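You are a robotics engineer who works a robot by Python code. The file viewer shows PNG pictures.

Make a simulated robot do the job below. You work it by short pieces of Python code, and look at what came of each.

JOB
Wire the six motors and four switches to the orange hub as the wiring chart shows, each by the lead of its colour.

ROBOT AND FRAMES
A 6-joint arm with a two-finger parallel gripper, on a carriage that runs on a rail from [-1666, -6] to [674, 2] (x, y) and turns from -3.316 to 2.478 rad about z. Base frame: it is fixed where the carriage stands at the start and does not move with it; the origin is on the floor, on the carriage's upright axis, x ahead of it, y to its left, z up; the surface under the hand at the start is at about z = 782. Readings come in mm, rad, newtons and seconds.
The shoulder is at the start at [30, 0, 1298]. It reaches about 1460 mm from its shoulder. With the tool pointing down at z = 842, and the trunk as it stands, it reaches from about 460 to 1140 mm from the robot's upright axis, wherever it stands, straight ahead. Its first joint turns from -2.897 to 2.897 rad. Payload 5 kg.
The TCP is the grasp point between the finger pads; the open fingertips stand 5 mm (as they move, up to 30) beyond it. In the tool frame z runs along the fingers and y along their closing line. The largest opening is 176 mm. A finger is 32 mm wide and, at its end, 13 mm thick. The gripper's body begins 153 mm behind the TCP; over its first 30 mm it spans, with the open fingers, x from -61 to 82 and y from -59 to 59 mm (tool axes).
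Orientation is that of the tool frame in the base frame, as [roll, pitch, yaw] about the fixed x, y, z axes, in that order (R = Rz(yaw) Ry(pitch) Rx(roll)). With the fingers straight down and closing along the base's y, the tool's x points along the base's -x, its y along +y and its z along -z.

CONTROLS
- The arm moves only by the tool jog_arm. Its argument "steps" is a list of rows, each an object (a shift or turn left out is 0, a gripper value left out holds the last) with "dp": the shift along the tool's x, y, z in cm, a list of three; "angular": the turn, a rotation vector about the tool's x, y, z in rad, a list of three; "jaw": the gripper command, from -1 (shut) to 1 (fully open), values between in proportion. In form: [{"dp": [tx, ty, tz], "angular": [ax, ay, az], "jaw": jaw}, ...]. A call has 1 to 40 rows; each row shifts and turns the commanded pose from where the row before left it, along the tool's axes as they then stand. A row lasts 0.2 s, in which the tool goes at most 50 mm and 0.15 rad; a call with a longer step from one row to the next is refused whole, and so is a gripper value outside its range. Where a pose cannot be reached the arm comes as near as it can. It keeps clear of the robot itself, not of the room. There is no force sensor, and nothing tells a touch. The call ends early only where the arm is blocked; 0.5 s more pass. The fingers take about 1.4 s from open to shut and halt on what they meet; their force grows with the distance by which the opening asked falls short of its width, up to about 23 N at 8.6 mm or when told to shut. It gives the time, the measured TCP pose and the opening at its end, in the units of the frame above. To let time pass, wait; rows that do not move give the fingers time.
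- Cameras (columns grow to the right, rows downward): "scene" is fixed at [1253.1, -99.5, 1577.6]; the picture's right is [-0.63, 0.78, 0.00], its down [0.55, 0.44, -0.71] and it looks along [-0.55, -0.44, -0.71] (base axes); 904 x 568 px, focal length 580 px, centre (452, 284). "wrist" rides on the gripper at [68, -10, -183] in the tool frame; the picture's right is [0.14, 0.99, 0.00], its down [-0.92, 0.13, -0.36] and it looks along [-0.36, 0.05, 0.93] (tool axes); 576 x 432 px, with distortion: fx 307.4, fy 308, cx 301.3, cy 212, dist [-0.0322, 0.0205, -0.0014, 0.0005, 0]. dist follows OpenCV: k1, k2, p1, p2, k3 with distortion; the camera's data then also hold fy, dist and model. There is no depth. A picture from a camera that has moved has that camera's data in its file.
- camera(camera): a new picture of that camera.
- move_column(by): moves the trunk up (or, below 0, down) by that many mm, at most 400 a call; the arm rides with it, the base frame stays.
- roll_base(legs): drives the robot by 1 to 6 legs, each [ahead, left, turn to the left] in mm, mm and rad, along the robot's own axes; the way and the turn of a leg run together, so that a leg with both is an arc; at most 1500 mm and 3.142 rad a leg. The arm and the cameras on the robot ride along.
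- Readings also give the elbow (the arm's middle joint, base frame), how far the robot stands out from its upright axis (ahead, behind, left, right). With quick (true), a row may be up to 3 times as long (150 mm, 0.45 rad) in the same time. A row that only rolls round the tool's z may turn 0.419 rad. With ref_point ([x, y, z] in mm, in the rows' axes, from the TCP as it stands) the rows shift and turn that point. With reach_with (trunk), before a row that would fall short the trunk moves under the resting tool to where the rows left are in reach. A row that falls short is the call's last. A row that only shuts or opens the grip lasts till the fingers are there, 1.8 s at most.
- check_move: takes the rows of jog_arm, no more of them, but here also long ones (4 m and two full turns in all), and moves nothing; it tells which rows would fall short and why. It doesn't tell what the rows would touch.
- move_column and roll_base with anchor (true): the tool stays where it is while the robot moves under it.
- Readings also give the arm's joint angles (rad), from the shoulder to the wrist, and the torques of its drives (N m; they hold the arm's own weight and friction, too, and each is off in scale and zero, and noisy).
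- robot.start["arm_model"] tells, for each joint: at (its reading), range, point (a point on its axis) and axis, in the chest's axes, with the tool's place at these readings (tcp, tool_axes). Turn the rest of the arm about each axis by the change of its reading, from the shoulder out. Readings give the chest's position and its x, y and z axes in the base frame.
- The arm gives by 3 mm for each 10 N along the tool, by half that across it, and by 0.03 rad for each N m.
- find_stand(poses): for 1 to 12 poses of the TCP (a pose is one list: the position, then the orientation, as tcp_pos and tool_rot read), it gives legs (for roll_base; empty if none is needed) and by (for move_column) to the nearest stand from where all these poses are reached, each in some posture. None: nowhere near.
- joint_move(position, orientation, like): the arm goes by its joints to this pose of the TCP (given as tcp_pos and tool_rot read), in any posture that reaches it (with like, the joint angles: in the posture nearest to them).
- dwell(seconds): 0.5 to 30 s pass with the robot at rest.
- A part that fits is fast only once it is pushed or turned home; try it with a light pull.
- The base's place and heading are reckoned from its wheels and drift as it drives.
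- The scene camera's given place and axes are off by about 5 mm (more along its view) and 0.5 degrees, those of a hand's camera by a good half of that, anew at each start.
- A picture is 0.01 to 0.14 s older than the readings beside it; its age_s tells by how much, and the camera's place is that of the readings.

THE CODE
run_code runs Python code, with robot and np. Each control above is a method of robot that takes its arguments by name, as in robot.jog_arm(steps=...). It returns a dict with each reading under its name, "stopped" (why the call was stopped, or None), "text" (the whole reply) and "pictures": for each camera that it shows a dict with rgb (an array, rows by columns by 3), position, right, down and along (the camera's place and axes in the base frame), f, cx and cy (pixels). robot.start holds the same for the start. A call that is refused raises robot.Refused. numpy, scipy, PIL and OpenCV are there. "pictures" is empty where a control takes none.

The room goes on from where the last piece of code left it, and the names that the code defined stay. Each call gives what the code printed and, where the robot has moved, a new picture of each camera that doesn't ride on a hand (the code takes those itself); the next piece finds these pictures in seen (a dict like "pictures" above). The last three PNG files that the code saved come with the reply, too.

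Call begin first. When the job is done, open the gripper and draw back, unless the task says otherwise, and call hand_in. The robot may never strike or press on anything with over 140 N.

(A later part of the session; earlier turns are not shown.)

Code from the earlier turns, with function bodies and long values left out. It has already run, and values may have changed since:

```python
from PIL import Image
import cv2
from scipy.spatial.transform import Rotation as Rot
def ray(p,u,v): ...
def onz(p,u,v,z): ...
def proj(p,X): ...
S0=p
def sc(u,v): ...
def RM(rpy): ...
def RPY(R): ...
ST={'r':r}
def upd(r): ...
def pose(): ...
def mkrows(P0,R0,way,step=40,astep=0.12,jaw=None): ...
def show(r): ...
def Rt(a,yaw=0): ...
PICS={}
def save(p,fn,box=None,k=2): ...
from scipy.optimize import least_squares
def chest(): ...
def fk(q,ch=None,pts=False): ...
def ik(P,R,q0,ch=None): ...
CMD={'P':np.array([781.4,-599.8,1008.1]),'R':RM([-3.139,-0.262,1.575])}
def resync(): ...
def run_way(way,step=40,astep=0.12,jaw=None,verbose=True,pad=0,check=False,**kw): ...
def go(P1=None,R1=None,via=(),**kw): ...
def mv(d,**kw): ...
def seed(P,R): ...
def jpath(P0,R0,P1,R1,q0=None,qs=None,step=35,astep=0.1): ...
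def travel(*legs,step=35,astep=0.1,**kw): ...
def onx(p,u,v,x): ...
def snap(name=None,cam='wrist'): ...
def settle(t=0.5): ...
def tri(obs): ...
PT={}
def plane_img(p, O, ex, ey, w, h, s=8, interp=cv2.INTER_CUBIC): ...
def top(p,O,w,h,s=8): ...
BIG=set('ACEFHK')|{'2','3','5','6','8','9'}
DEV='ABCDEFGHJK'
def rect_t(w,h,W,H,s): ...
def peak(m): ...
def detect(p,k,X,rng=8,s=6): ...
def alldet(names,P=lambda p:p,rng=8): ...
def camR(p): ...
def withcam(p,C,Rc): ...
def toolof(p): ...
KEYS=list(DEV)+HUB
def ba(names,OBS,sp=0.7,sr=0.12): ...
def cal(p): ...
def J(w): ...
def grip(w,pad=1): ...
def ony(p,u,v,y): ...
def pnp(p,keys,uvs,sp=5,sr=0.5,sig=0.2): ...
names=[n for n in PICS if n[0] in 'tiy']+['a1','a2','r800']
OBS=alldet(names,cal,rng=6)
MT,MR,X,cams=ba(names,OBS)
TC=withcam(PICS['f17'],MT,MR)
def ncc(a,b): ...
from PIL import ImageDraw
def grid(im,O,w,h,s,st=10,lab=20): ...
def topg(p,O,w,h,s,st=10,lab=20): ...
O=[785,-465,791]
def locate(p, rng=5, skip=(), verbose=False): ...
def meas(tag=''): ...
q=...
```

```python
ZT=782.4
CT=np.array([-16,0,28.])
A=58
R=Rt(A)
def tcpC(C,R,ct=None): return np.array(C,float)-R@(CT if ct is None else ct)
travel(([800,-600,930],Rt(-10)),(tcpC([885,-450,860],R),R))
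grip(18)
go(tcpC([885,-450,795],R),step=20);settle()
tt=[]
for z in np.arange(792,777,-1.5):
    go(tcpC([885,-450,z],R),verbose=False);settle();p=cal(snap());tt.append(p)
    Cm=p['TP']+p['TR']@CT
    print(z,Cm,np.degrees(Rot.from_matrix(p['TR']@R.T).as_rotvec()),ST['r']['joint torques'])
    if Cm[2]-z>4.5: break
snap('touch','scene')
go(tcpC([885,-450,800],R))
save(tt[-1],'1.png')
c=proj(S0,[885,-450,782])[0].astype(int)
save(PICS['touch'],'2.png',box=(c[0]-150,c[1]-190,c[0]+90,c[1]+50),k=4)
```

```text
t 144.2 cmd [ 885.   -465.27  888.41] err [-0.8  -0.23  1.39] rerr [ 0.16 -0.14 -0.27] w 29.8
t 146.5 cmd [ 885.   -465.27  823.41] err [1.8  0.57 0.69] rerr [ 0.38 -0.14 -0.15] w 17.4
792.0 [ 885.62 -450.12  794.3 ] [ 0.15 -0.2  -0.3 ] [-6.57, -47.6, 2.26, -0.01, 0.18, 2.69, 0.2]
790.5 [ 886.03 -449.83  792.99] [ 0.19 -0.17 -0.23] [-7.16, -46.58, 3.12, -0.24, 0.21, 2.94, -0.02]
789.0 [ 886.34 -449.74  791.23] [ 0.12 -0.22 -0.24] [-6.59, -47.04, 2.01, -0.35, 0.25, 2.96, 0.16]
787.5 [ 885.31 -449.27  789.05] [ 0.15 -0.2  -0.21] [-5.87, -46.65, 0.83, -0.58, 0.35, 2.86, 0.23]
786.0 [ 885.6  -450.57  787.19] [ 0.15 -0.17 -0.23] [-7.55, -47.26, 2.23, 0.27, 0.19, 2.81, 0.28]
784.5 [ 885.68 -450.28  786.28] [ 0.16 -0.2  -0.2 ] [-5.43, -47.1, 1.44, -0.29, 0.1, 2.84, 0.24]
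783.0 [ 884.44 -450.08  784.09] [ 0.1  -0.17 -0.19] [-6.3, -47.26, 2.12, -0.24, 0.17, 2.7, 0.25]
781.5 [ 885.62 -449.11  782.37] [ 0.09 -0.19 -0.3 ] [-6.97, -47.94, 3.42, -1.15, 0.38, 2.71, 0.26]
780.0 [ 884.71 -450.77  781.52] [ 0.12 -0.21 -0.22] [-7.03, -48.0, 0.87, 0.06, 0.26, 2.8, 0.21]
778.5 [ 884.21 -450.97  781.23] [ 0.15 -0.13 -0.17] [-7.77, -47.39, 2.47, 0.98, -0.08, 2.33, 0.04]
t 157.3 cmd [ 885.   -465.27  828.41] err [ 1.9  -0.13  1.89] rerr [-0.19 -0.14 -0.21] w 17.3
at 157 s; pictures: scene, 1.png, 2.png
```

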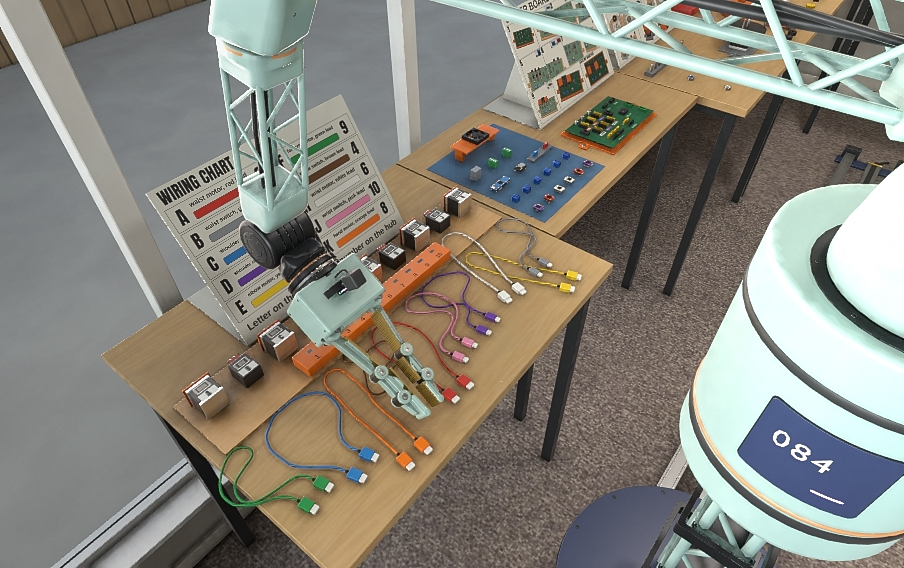

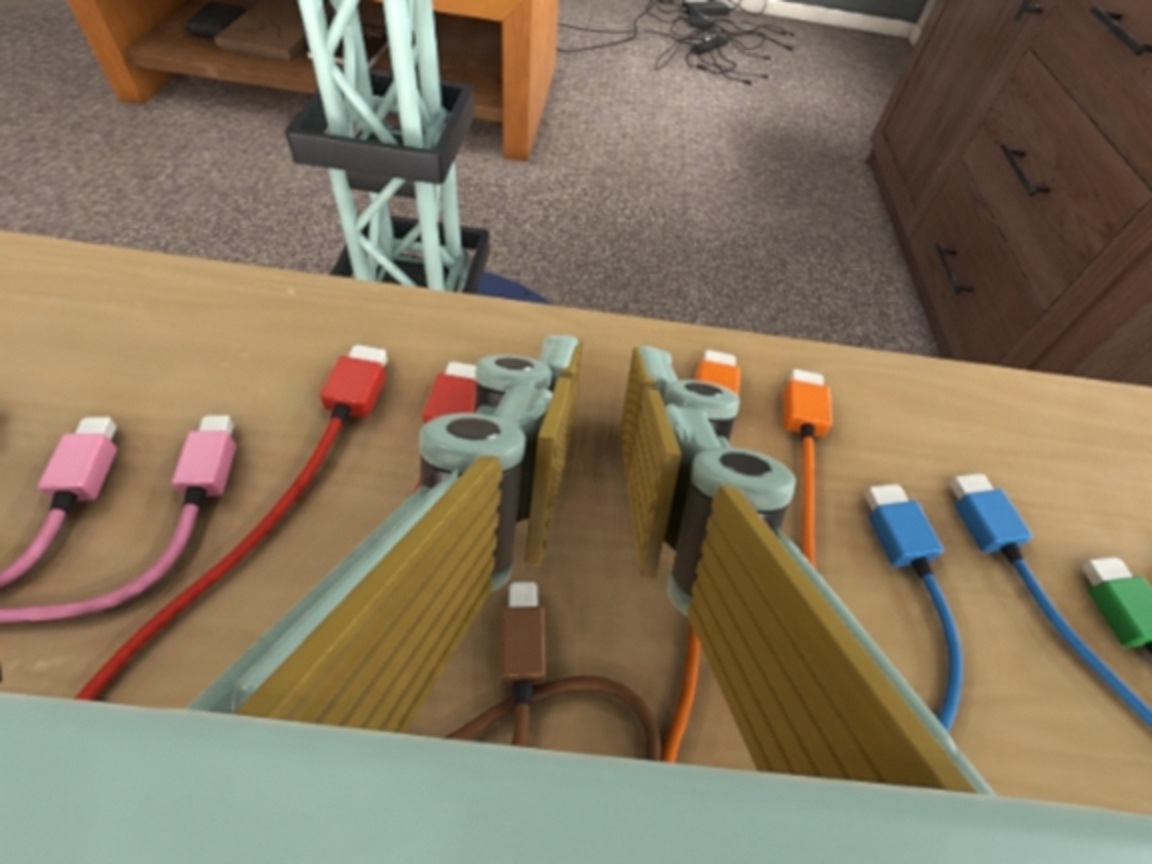

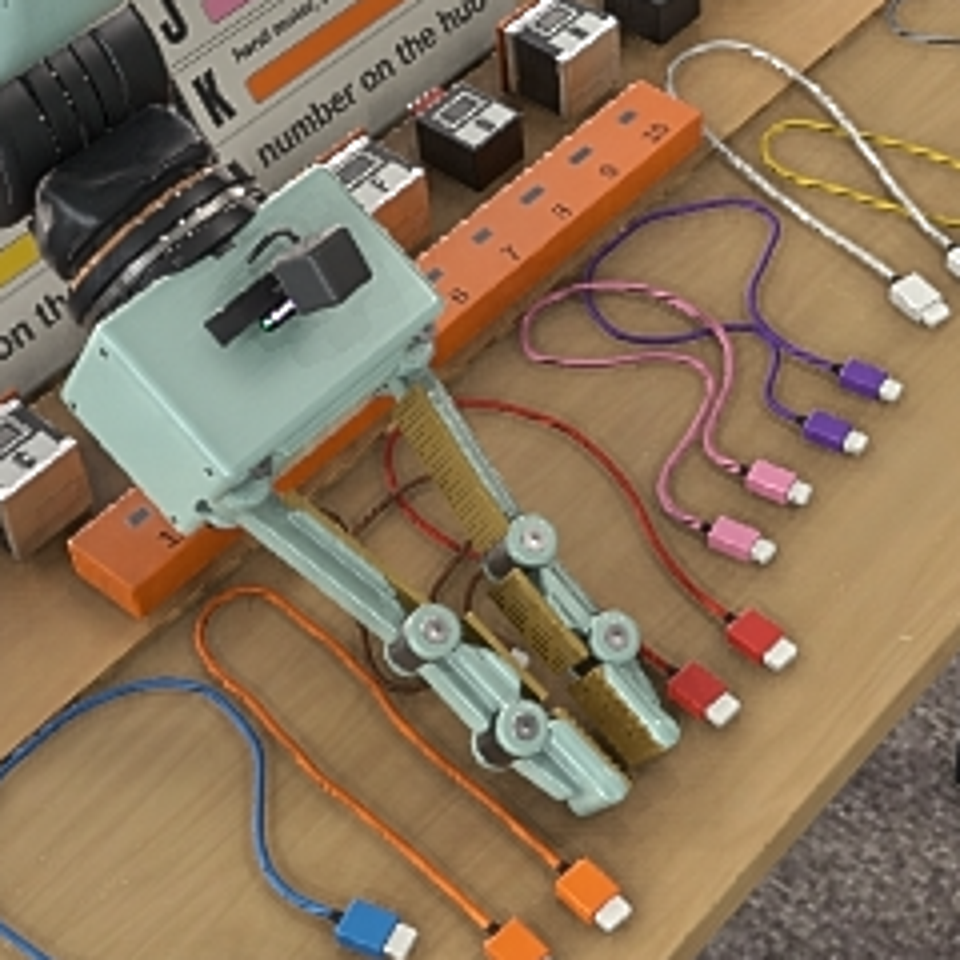

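```python
from scipy.ndimage import map_coordinates
CT=np.array([-15.7,0,26.5])
LEADS={'red':('A','3'),'grey':('B','1'),'blue':('C','5'),'purple':('D','7'),'yellow':('E','2'),'green':('F','9'),'brown':('G','4'),'white':('H','6'),'pink':('J','10'),'orange':('K','8')}
DIM={True:dict(W=16.,T=8.,L=20.,w=12.,t=4.5,l=8.),False:dict(W=12.,T=8.,L=20.,w=8.3,t=4.5,l=8.)}
def dim(c): return DIM[LEADS[c][0] in BIG]
def flat(x,y,yaw,D,z=None):
    # plug frame: columns v (lateral), u (toward tip), n (up); origin: middle of the shoulder
    return np.array([x,y,(ZT if z is None else z)+D['T']/2]),Rot.from_euler('z',np.radians(yaw)).as_matrix()
def pedges(p,O,F,D):
    c=F.T@(p['position']-O);E=[]
    W,T,L,w,t,l=[D[k] for k in 'WTLwtl']
    for sg in(-1,1):
        n=-T/2 if sg*c[0]>W/2 else T/2
        for u0,u1 in[(-L+2.5,-L/2),(-L/2,-2.5)]: E.append(('bs',[sg*W/2,u0,n],[sg*W/2,u1,n]))
        n=-t/2 if sg*c[0]>w/2 else t/2
        E.append(('ts',[sg*w/2,2.5,n],[sg*w/2,l-2,n]))
        E.append(('te',[sg*.3,l,t/2 if c[1]<l else -t/2],[sg*(w/2-1.8),l,t/2 if c[1]<l else -t/2]))
        E.append(('sh',[sg*.3,0,T/2 if c[1]<0 else t/2],[sg*(w/2-1.2),0,T/2 if c[1]<0 else t/2]))
    return [(k,np.array(a),np.array(b)) for k,a,b in E]
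def edge_meas(p,a,b,rng=1.6):
    A_,B_=proj(p,[a,b]);t=(B_-A_)/np.linalg.norm(B_-A_);n=np.array([-t[1],t[0]])
    ss=np.linspace(0,1,9);ds=np.arange(-rng-.5,rng+.501,.1)
    G=A_+ss[:,None,None]*(B_-A_)+ds[None,:,None]*n
    x0,y0=np.maximum(np.floor(G.reshape(-1,2).min(0)).astype(int)-5,0);x1,y1=np.ceil(G.reshape(-1,2).max(0)).astype(int)+6
    im=p['rgb'][y0:y1,x0:x1].astype(float)
    pr=np.stack([map_coordinates(im[...,c],[G[...,1]-y0,G[...,0]-x0],order=3,mode='nearest').mean(0) for c in range(3)],1)
    lum=pr.mean(1,keepdims=True);pr=np.hstack([lum*.8,(pr-lum)])
    g=np.linalg.norm(pr[10:]-pr[:-10],axis=1);dd=ds[5:-5];i=g.argmax()
    if i==0 or i==len(g)-1: return (A_+B_)/2+dd[i]*n,n,0
    d=dd[i]+.1*.5*(g[i-1]-g[i+1])/(g[i-1]-2*g[i]+g[i+1]-1e-9)
    return (A_+B_)/2+d*n,n,g[i]
def fitplug(p,mk,x0,sig,D,use=('bs','ts','te','sh'),its=4):
    x0=np.array(x0,float);x=x0.copy()
    for it in range(its):
        O,F=mk(x);ms=[]
        for k,a,b in pedges(p,O,F,D):
            if k not in use: continue
            m,n,g=edge_meas(p,O+F@a,O+F@b,2.2 if it==0 else 1.4)
            if g>6: ms.append(((a+b)/2,m,n,min(g/30,1),k))
        def f(x):
            O,F=mk(x);return np.r_[[w*(proj(p,O+F@c)[0]-m)@n/0.15 for c,m,n,w,k in ms],(x-x0)/sig]
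        s=least_squares(f,x,loss='soft_l1',f_scale=1.5);x=s.x
    O,F=mk(x);res=[(k,round(float((proj(p,O+F@c)[0]-m)@n),2)) for c,m,n,w,k in ms]
    return x,res
def overlay(p,O,F,D,k=8,half=36,extra=()):
    c=proj(p,O-F[:,1]*5)[0].round().astype(int);x0,y0=c-half
    im=np.array(Image.fromarray(p['rgb']).crop((x0,y0,x0+2*half,y0+2*half)).resize((2*half*k,)*2,Image.BICUBIC))
    W,T,L,w,t,l=[D[q] for q in 'WTLwtl']
    def pl(X,col):
        uv=(proj(p,X)-[x0,y0]+.5)*k-.5;cv2.polylines(im,[(uv*16).astype(np.int32)],True,col,1,cv2.LINE_AA,4)
    for pts in([[-W/2,-L,T/2],[W/2,-L,T/2],[W/2,0,T/2],[-W/2,0,T/2]],[[-w/2,0,t/2],[w/2,0,t/2],[w/2,l,t/2],[-w/2,l,t/2]]):
        pl(O+np.array(pts)@F.T,(0,255,255))
    for X in extra: pl(X,(255,0,255))
    return im
def coarse(p,x,y,D,rng=12,yaws=range(-40,41,4),z=None):
    # body unlike the wood, tip white
    s=3;z=(ZT if z is None else z);S=int(2*(rng+26));im=top(p,[x,y,z+D['T']-1],S,S,s).astype(np.float32)
    best=(-9,)
    ch=im/(im.sum(2,keepdims=True)+30);bg=np.median(ch.reshape(-1,3),0)
    un=np.clip(np.linalg.norm(ch-bg,axis=2)/0.09,0,1);wh=np.clip((im.min(2)-120)/60,0,1)
    gx,gy=np.meshgrid(-((np.arange(52*s)+.5)/s-26),(np.arange(52*s)+.5)/s-26)
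    for yaw in yaws:
        a=np.radians(yaw);v=gx*np.cos(a)+gy*np.sin(a);u=-gx*np.sin(a)+gy*np.cos(a)
        box=lambda hw,u0,u1:((abs(v)<hw)&(u>u0)&(u<u1)).astype(np.float32)
        b=box(D['W']/2,-20,8*0);rb=box(D['W']/2+3,-23,0)-b;t=box(D['w']/2,0,8);rt=box(D['w']/2+3,0,11)-t
        m=cv2.matchTemplate(un,b/b.sum()-rb/rb.sum(),cv2.TM_CCORR)+cv2.matchTemplate(wh,t/t.sum()-rt/rt.sum(),cv2.TM_CCORR)
        j,i=np.unravel_index(m.argmax(),m.shape)
        if m[j,i]>best[0]: best=(m[j,i],x-(i/s-rng),y+j/s-rng,yaw)
    return best
def findplug(p,c,x,y,rng=12,yaws=range(-40,41,4),z=None):
    D=dim(c);b=coarse(p,x,y,D,rng,yaws,z)
    xx,res=fitplug(p,lambda x:flat(*x,D,z),b[1:],np.array([3,3,8]),D)
    return xx,res,b[0]
ims=[]
for n,c,x,y in [('p800','red',832,-443),('q800','red',832,-443),('p940','red',832,-443),('p800','pink',760,-479),('q800','pink',760,-479),('p660','pink',760,-479),('p1080','blue',1022,-465),('q1080','blue',1022,-465),('q940','blue',985,-470)]:
    p=cal(PICS[n]);xx,res,s_=findplug(p,c,x,y);print(n,c,xx,round(s_,2),res);ims.append(overlay(p,*flat(*xx,dim(c)),dim(c),half=28))
def sheet(ims,fn,n=3):
    ims=list(ims)
    while len(ims)%n: ims.append(np.zeros_like(ims[0]))
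    Image.fromarray(np.vstack([np.hstack(ims[i:i+n]) for i in range(0,len(ims),n)])).save(fn)
sheet(ims,'1.png')
```

```text
p800 red [ 832.67 -442.3    -2.98] 1.21 [('bs', -0.49), ('bs', -0.39), ('ts', -0.04), ('te', -0.17), ('sh', 0.14), ('bs', 0.19), ('bs', 0.21), ('ts', 0.05), ('te', 0.11), ('sh', -0.14)]
q800 red [ 834.14 -443.05   -2.9 ] 1.15 [('bs', -0.24), ('bs', -0.66), ('ts', -0.03), ('te', -0.08), ('sh', -0.01), ('bs', 0.26), ('bs', 0.02), ('ts', 0.1), ('te', 0.01), ('sh', -0.1)]
p940 red [ 833.72 -442.18   -3.58] 1.14 [('bs', -0.51), ('bs', -0.4), ('ts', 0.03), ('te', 0.02), ('sh', -0.02), ('bs', 0.27), ('bs', 0.36), ('ts', -0.02), ('te', 0.01), ('sh', -0.02)]
p800 pink [ 759.69 -478.54   10.83] 1.42 [('bs', -0.14), ('bs', -0.13), ('ts', 0.07), ('te', -0.0), ('sh', -0.01), ('bs', 0.08), ('bs', 0.23), ('ts', -0.09), ('te', 0.07), ('sh', -0.12)]
q800 pink [ 761.35 -479.39   11.19] 1.42 [('bs', 0.07), ('bs', 0.01), ('ts', 0.06), ('te', 0.1), ('sh', -0.29), ('bs', -0.03), ('bs', -0.08), ('ts', -0.03), ('te', -0.18), ('sh', 0.23)]
p660 pink [ 758.26 -477.91  -10.7 ] 1.21 [('bs', -0.07), ('ts', -1.15), ('te', 0.29), ('sh', 0.71), ('bs', -0.0), ('bs', 0.12), ('ts', 0.1), ('te', 0.31), ('sh', 0.59)]
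p1080 blue [1026.14 -463.27   15.19] 1.24 [('bs', -0.23), ('bs', -0.2), ('ts', 0.08), ('te', 0.08), ('sh', -0.05), ('bs', 0.26), ('bs', 0.24), ('ts', -0.1), ('te', -0.01), ('sh', 0.03)]
q1080 blue [1026.37 -463.92   14.86] 1.17 [('bs', -0.18), ('bs', -0.09), ('ts', 0.2), ('te', 0.1), ('sh', -0.1), ('bs', 0.17), ('bs', 0.12), ('ts', -0.23), ('te', -0.02), ('sh', 0.02)]
q940 blue [ 989.79 -472.78   14.07] 1.03 [('bs', -0.33), ('bs', -0.15), ('ts', -0.95), ('te', 0.13), ('sh', -0.02), ('bs', 0.09), ('bs', 0.2), ('ts', 0.18), ('te', 0.02), ('sh', 0.07)]
at 157 s; pictures: 1.png
```

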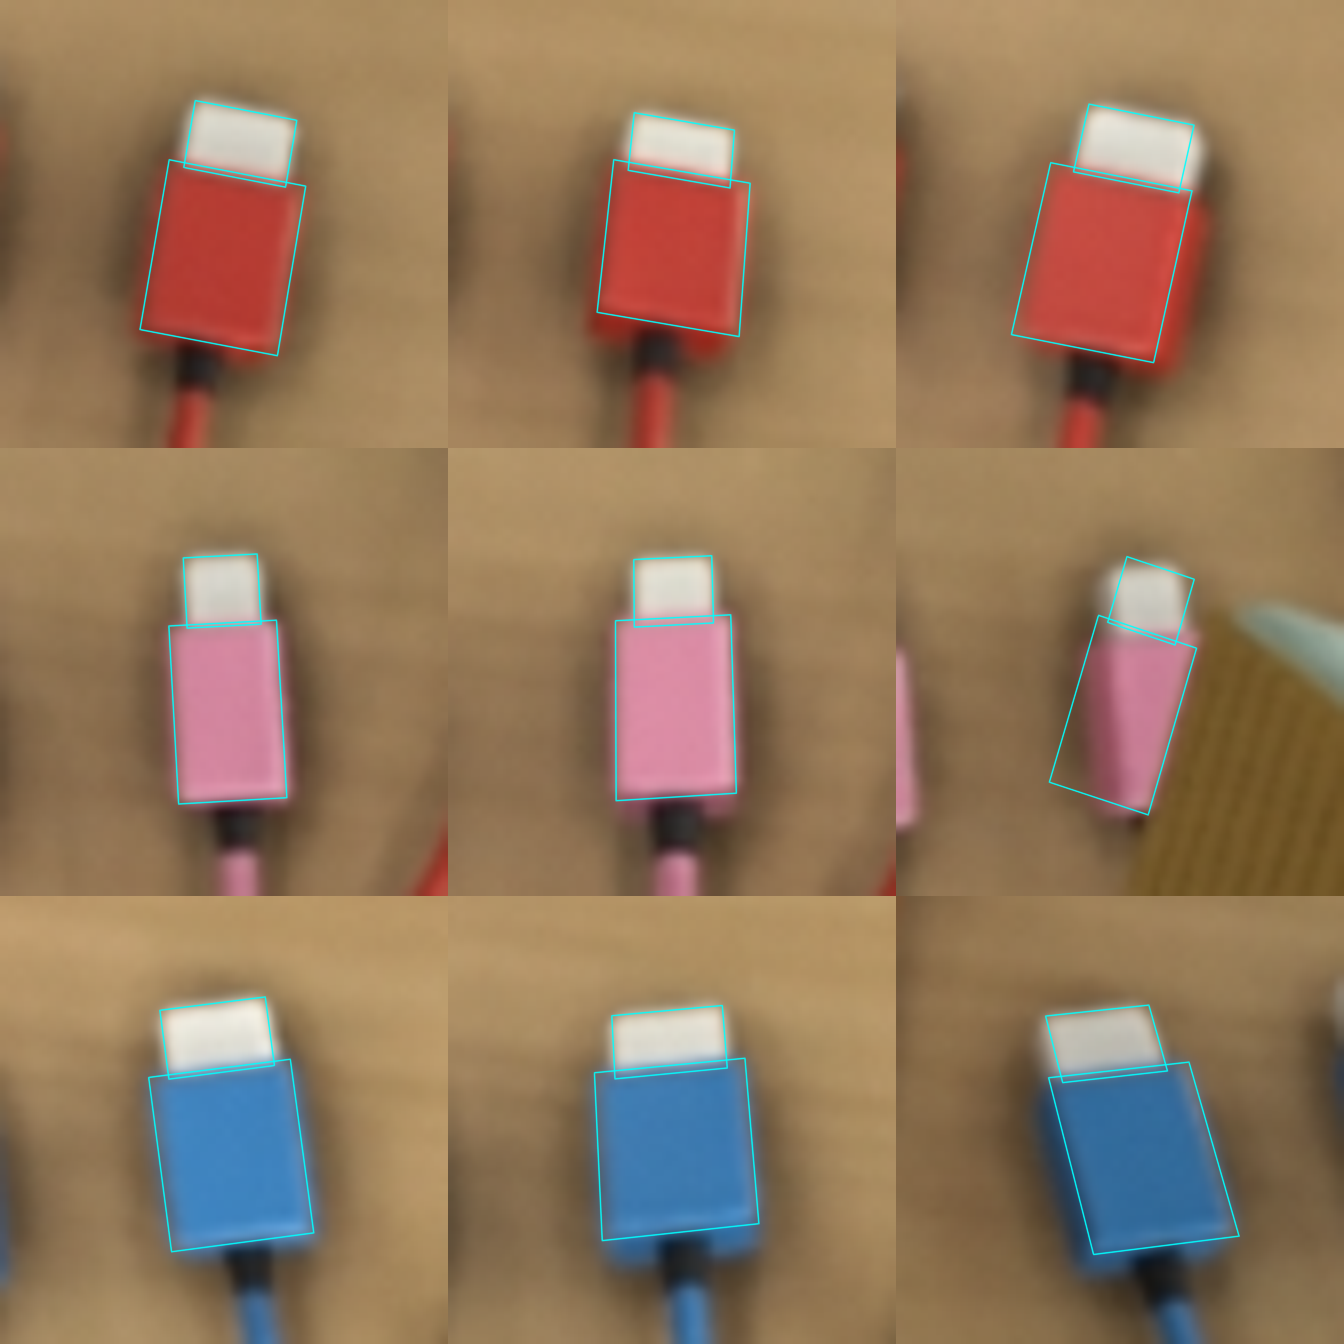

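```python
ims=[topg(cams[n],PT['E']+[0,10,0],60,64,8,5,10) for n in ['t780','i780','y3','y4','i680','i880']]
sheet(ims,'1.png')
```

```text
at 157 s; pictures: 1.png
```

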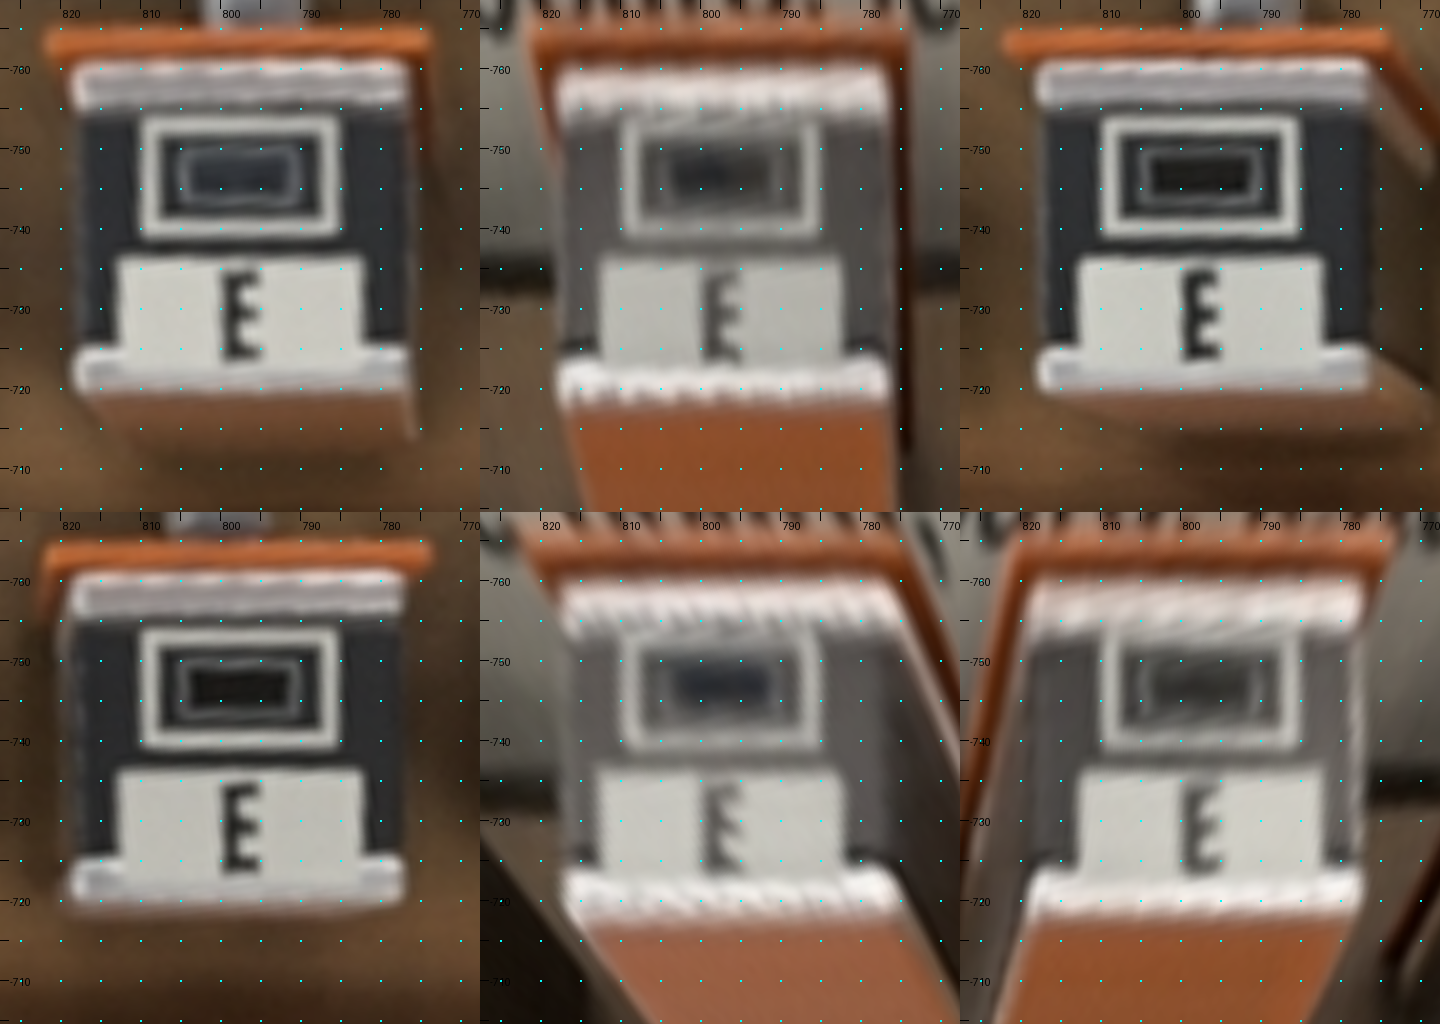

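```python
H={}   # state of the plug in hand
def look(name=None,t=0.5):
    settle(t);return cal(snap(name))
def relC(p,xx,D,z=None):
    O,F=flat(*xx,D,z);Cm=p['TP']+p['TR']@CT
    d=F.T@(Cm-O);d[2]+=D['T']/2
    yv=F.T@p['TR'][:,1]
    return d,np.degrees(np.arctan2(yv[1],yv[0]))
def approach(c,x,y,yaw,A=60,back=17.5,wopen=None,high=None,z=None,rng=10):
    D=dim(c);zt=ZT if z is None else z
    H.clear();H.update(c=c,D=D,A=A,back=back,z=z)
    def tgt(xx,h):
        O,F=flat(*xx,D,z);R=Rt(A,xx[2]);C=O-F[:,1]*back;C[2]=zt+h;return tcpC(C,R),R
    xx=np.array([x,y,yaw],float)
    P,R=tgt(xx,32)
    travel((P+[0,0,high or 50],R),jaw=J(wopen or D['W']+10),verbose=False)
    go(P,R,step=25,verbose=False)
    p=look();xx,res,s_=findplug(p,c,xx[0],xx[1],rng,range(int(yaw)-16,int(yaw)+17,4),z)
    print('plug',xx,'score %.2f'%s_,'res',[r[1] for r in res],'relC',relC(p,xx,D,z))
    H['xx']=xx;H['tgt']=tgt;H['off']=p['TP']-CMD['P']
    H['ims']=[overlay(p,*flat(*xx,D,z),D,k=5,half=50)]
    return p
def descend(press=1.2):
    D,tgt,z=H['D'],H['tgt'],H['z']
    P,R=tgt(H['xx'],11);go(P-H['off'],R,step=12,verbose=False)
    for it,h in enumerate([3.0,-press]):
        p=look();xx,res=fitplug(p,lambda x:flat(*x,D,z),H['xx'],np.array([3,3,5]),D,use=('ts','te','sh','bs'));H['xx']=xx
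        d,ye=relC(p,xx,D,z);print('  plug',xx,'C rel',d,'yaw err %.1f'%ye)
        off=p['TP']-CMD['P'];off[2]=.5*(off[2]+H['off'][2]);H['off']=off
        P,R=tgt(xx,h);go(P-off,R,step=6,verbose=False)
    p=look();xx,res=fitplug(p,lambda x:flat(*x,D,z),H['xx'],np.array([3,3,5]),D);H['xx']=xx
    print('  down: plug',xx,'C rel',relC(p,xx,D,z),'tq',ST['r']['joint torques'])
    H['ims'].append(overlay(p,*flat(*xx,D,z),D,k=5,half=50));H['pdown']=p
    return p
p=approach('blue',1026,-463.5,15)
p=descend()
sheet(H['ims'],'1.png',2)
```

```text
plug [1025.92 -464.71   15.14] score 1.03 res [-0.06, -0.09, 0.11, -0.08, 0.06, 0.13, -0.02, -0.09, 0.11] relC (array([  2.31, -18.78,  33.2 ]), np.float64(-0.43283270424563325))
  plug [1025.6  -465.54   15.16] C rel [ -0.11 -15.73   9.72] yaw err -0.4
  plug [1026.48 -464.49   15.44] C rel [ -1.63 -18.44   4.19] yaw err -0.7
  down: plug [1025.89 -464.64   15.49] C rel (array([  0.75, -17.41,  -0.99]), np.float64(-0.2517015451811167)) tq [-4.83, -52.41, 2.09, -6.94, 0.76, 2.85, 0.19]
at 164 s; pictures: scene, 1.png
```

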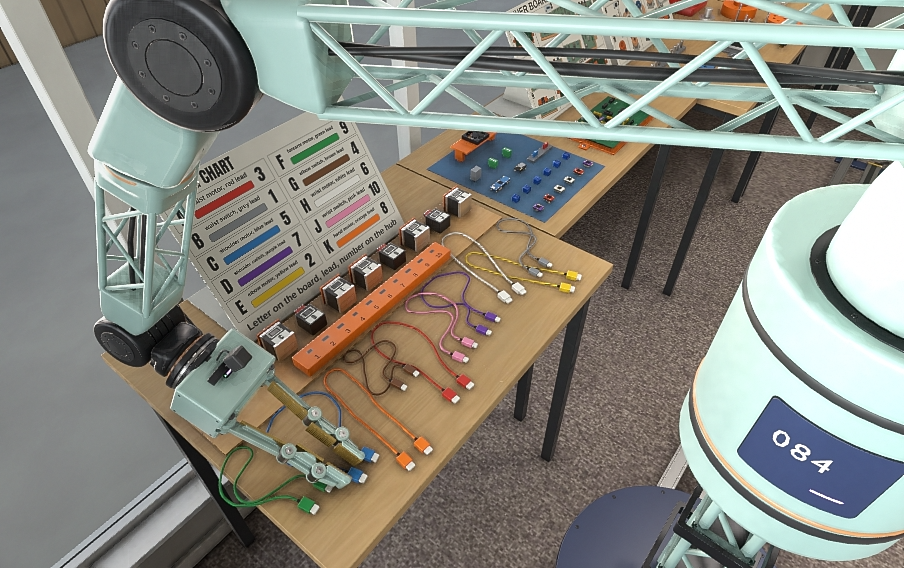

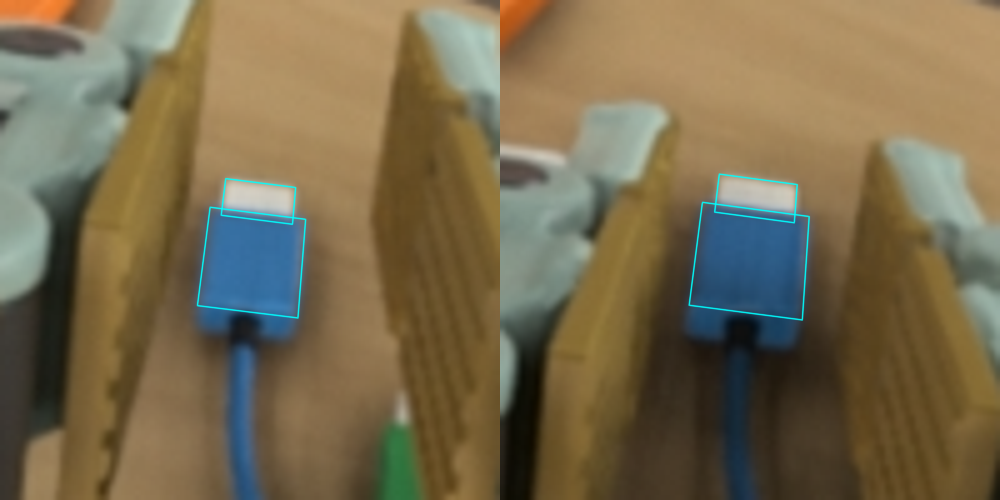

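```python
def tq(n=3):
    v=[]
    for i in range(n):
        r=upd(robot.jog_arm(steps=[{'dp':[0,0,0]}]));v.append(r['joint torques'])
    return np.mean(v,0)
t0=tq();print(t0)
for i in range(5):
    mv([0,0,-.7],verbose=False);p=look();t1=tq();xx,res=fitplug(p,lambda x:flat(*x,H['D']),H['xx'],np.array([3,3,5]),H['D'])
    print(t1-t0,xx,relC(p,xx,H['D']))
    if t1[5]-t0[5]<-0.4: break
```

```text
[ -7.13 -51.25   2.17  -7.08   0.37   2.91   0.18]
[ 1.33 -0.19 -0.43  0.35  0.01 -0.07  0.06] [1025.87 -464.64   15.64] (array([  0.68, -17.41,  -1.  ]), np.float64(-0.4028974109073056))
[ 1.    2.38 -0.68 -1.14 -0.22 -1.95 -0.06] [1025.86 -464.72   15.47] (array([  0.74, -17.56,  -1.  ]), np.float64(-0.257817856888631))
at 168 s; pictures: scene
```

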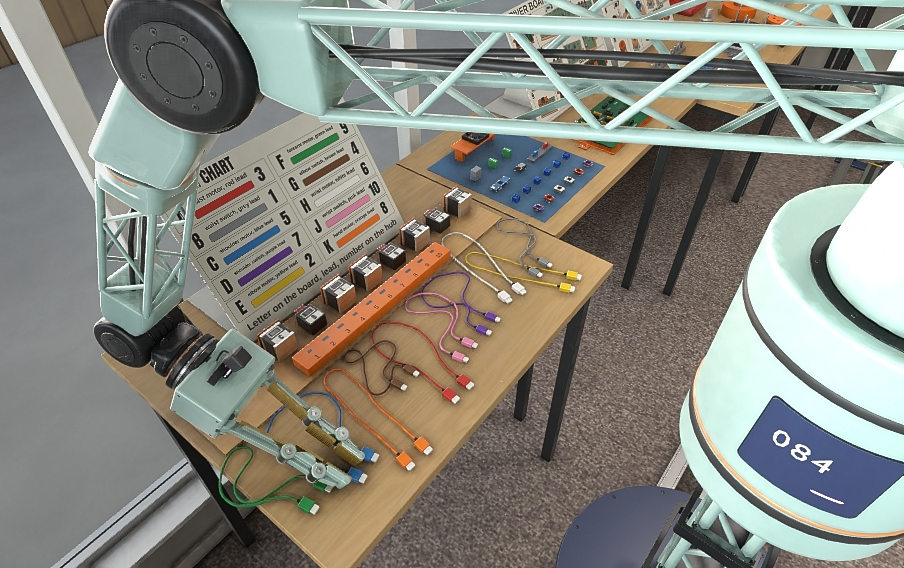

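```python
def inhand_mk(p,D,A):
    # plug frame in the world from in-hand offsets: v, u (shoulder ahead of C), yaw, n offset, pitch
    a=np.radians(A);F0=np.array([[0,1,0],[np.cos(a),0,np.sin(a)],[np.sin(a),0,-np.cos(a)]]).T
    def mk(x):
        x=np.r_[x,np.zeros(6-len(x))]
        O=CT+F0@np.array([x[0],x[1],D['T']/2+x[3]]);F=F0@Rot.from_euler('zxy',np.radians([x[2],x[4],x[5]])).as_matrix()
        return p['TP']+p['TR']@O,p['TR']@F
    return mk
def inhand(p,x0=None,use=('ts','te','sh','bs')):
    D=H['D'];x0=H.get('ih',[0,H['back'],0]) if x0 is None else x0
    mk=inhand_mk(p,D,H['A'])
    x,res=fitplug(p,mk,x0[:3],np.array([2,3,2.]),D,use)
    return x,res,overlay(p,*mk(x),D,k=5,half=50)
print('w',grip(0,2))
p=look();x,res,im1=inhand(p);print(x,res,tq())
mv([0,0,25],step=8)
p=look();x,res,im2=inhand(p);print(x,res,ST['r']['width'])
H['ih']=x
sheet([im1,im2],'1.png',2)
```

```text
w 16.1
[ 0.07 19.18  1.01] [('bs', -0.23), ('bs', -0.3), ('te', 0.06), ('sh', -0.09), ('bs', 0.42), ('bs', 0.07), ('ts', 0.06), ('te', -0.14), ('sh', 0.07)] [ -6.99 -50.41   1.92  -8.2    0.83   1.88   0.13]
t 172.0 cmd [1034.33 -494.59  830.47] err [-0.43 -1.81  1.03] rerr [-0.13 -0.23 -0.23] w 16.1
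[ 0.09 19.2   1.03] [('bs', -0.12), ('bs', -0.08), ('te', 0.08), ('sh', -0.07), ('bs', 0.41), ('bs', -0.09), ('ts', 0.1), ('te', -0.14), ('sh', 0.04)] 16.1
at 172 s; pictures: scene, 1.png
```

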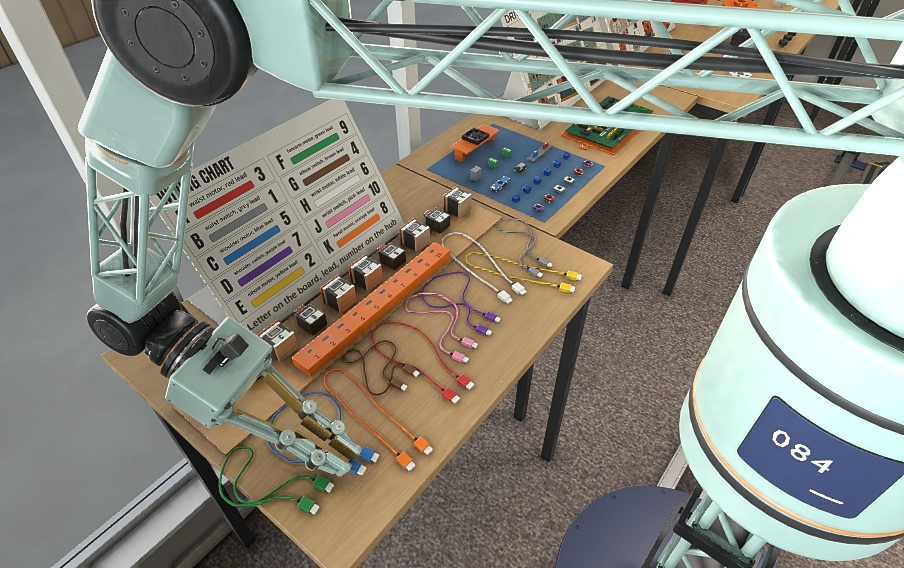

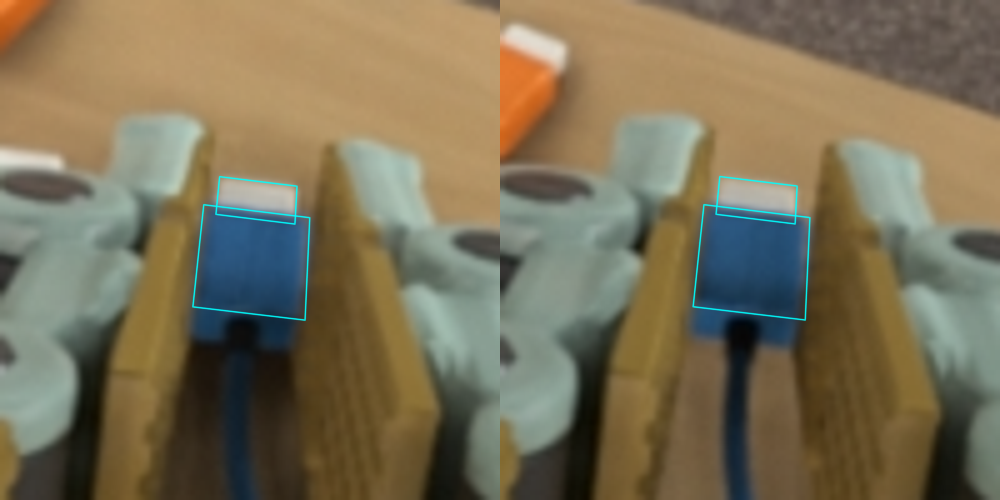

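```python
TOOL=dict(TP=np.zeros(3),TR=np.eye(3))
FD=Rot.from_euler('z',np.radians(0.22)).as_matrix()@np.array([[1,0,0],[0,0,-1],[0,1,0]],float).T
NOFF=0.0
def held(x=None):
    # tip end and plug axes in the tool frame; an n offset slides it along the line of sight
    x=H['ih'] if x is None else x
    O,F=inhand_mk(TOOL,H['D'],H['A'])([x[0],x[1],0]);O1,F1=inhand_mk(TOOL,H['D'],H['A'])(x)
    tip=O1+F1[:,1]*H['D']['l'];d=tip-MT;n=H.get('noff',NOFF)
    return tip+d*n/(d@F[:,2]),F
def inspose(k,h,dxy=(0,0)):
    tip,F=held();R=FD@F.T
    return PT[k]+[dxy[0],dxy[1],h]-R@tip,R
def wsave(p,fn,k=2.5,box=None):
    im=p['rgb'] if box is None else p['rgb'][box[1]:box[3],box[0]:box[2]]
    Image.fromarray(im[::-1,::-1]).resize((int(im.shape[1]*k),int(im.shape[0]*k)),Image.BICUBIC).save(fn)
def ssave(fn,box=(150,170,630,540),k=3):
    save(snap(None,'scene'),fn,box=box,k=k)
P,R=inspose('C',25)
mv([0,0,60],step=20)
travel(([980,-600,940],Rt(10)),step=25,astep=0.08)
ssave('1.png')
travel((P+[0,20,35],R),step=25,astep=0.08)
go(P,R,step=12)
p=look();wsave(p,'2.png');ssave('3.png')
x,res,im=inhand(p);print(x,res)
```

```text
t 173.5 cmd [1034.33 -494.59  890.47] err [ 1.17 -2.01 -0.07] rerr [-0.28 -0.31 -0.39] w 16.1
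t 176.3 cmd [ 980. -600.  940.] err [-1.5 -1.3  1.1] rerr [-0.15 -0.26 -0.43] w 16.1
t 178.7 cmd [ 941.56 -703.24  930.71] err [-1.56  1.04  0.99] rerr [-0.08  0.08 -0.37] w 16.1
t 180.0 cmd [ 941.56 -723.24  895.71] err [-0.46 -0.96  2.09] rerr [ 0.03  0.03 -0.4 ] w 16.1
[ 0.29 19.32  1.05] [('bs', 0.34), ('bs', -0.11), ('te', 0.05), ('sh', -0.04), ('bs', -0.25), ('ts', 0.28), ('te', -0.25), ('sh', 0.03)]
at 180 s; pictures: scene, 1.png, 2.png, 3.png
```

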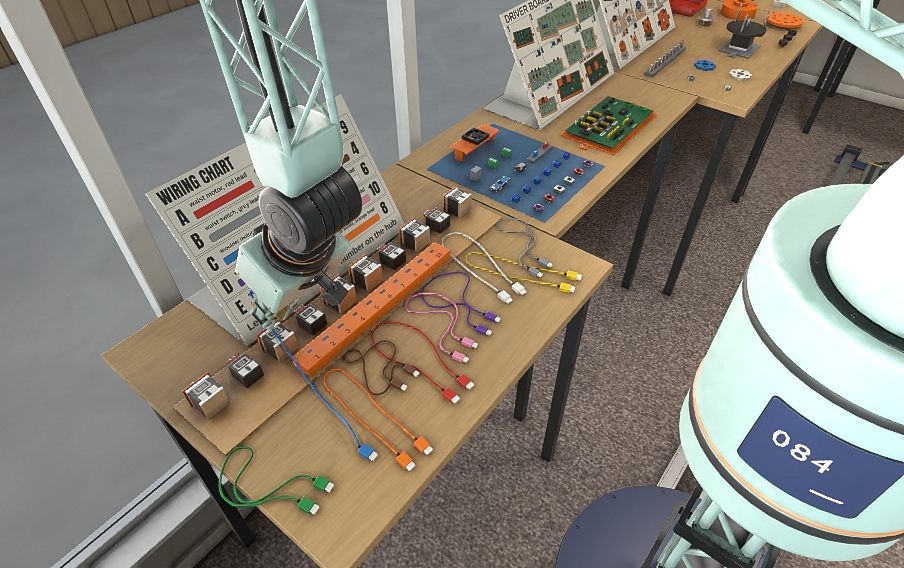

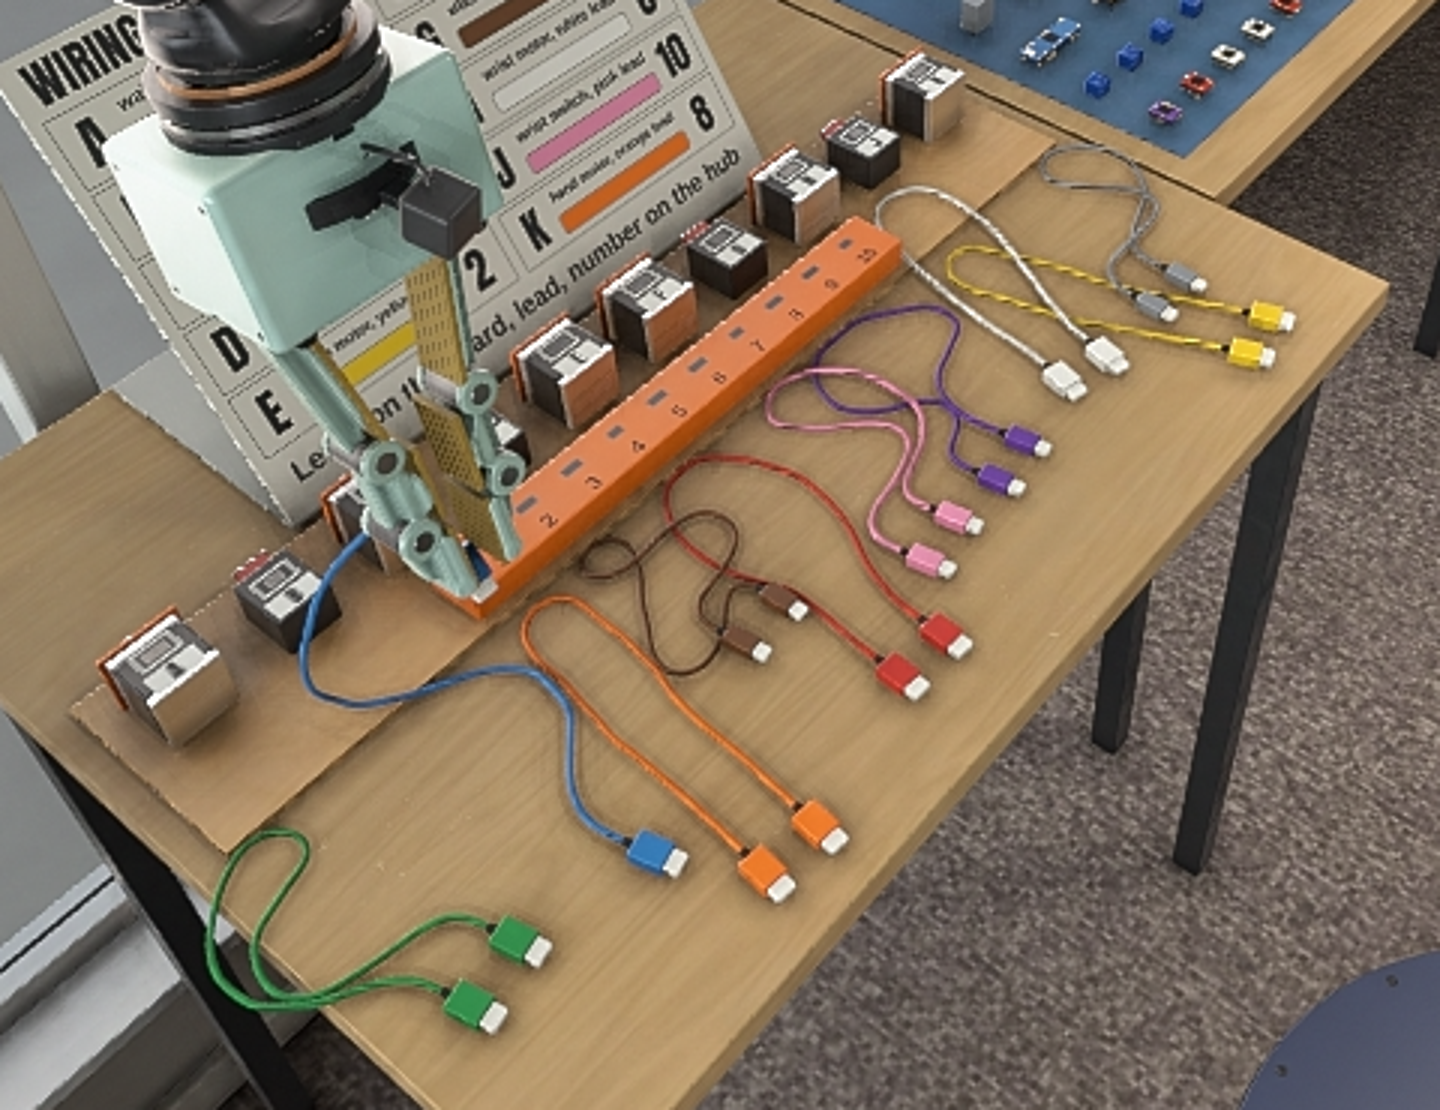

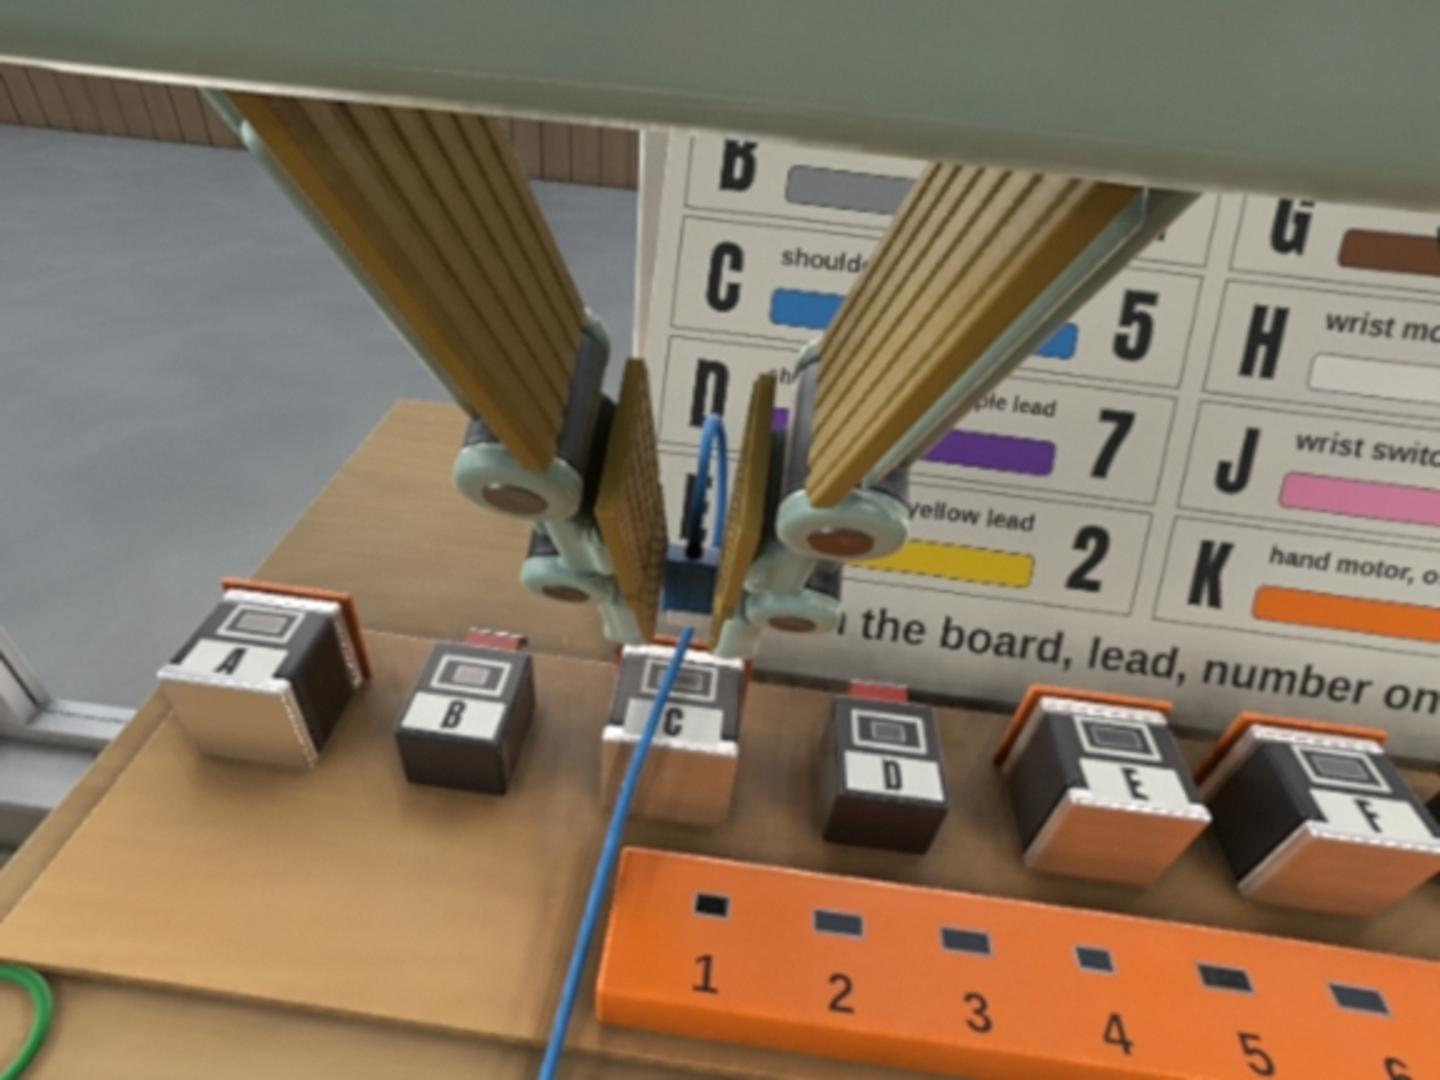

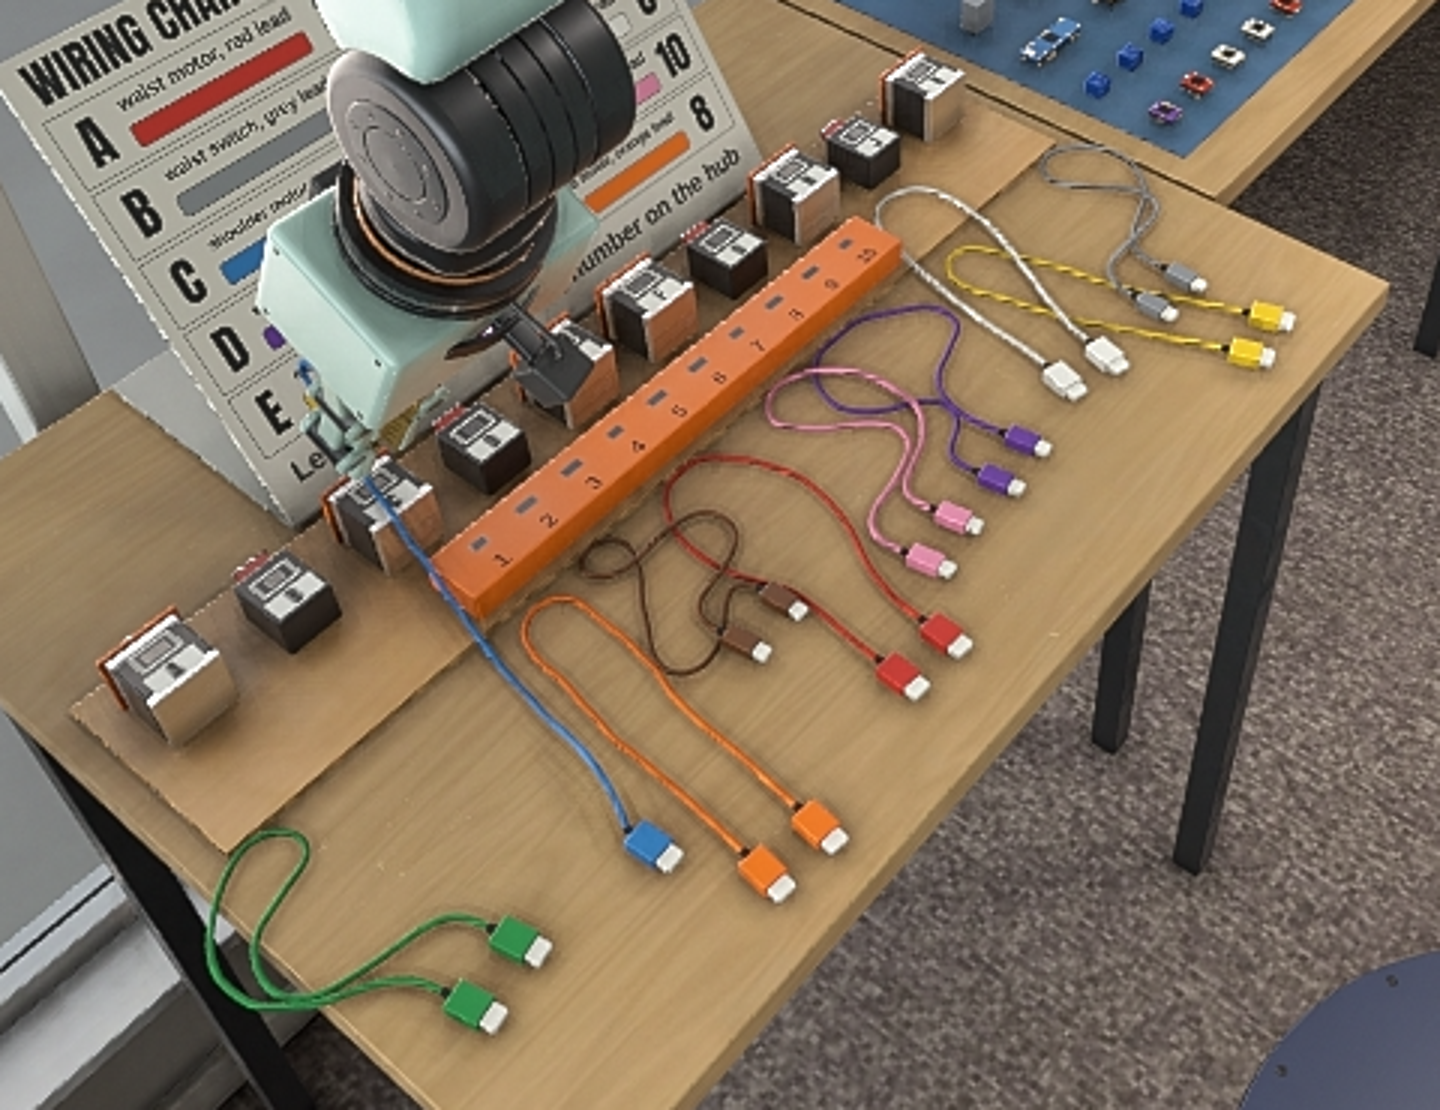

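```python
P,R=inspose('C',25,(42,0));go(P,R,step=12)
P,R=inspose('C',4,(42,8));go(P,R,step=8)
p=look(t=1);wsave(p,'1.png',k=4,box=(160,60,440,300))
P,R=inspose('C',4,(0,0));go(P,R,step=6)
p=look();wsave(p,'2.png',k=4,box=(160,60,440,300));ssave('3.png')
```

```text
t 181.8 cmd [ 983.56 -723.24  895.71] err [-0.96 -1.26  0.89] rerr [-0.08 -0.23 -0.19] w 16.1
t 182.8 cmd [ 983.56 -715.24  874.71] err [-0.06 -0.76  2.29] rerr [-0.02 -0.48  0.01] w 16.1
t 185.8 cmd [ 941.56 -723.24  874.71] err [-2.86 -0.76  2.49] rerr [-0.02  0.13 -0.51] w 16.1
at 186 s; pictures: scene, 1.png, 2.png, 3.png
```

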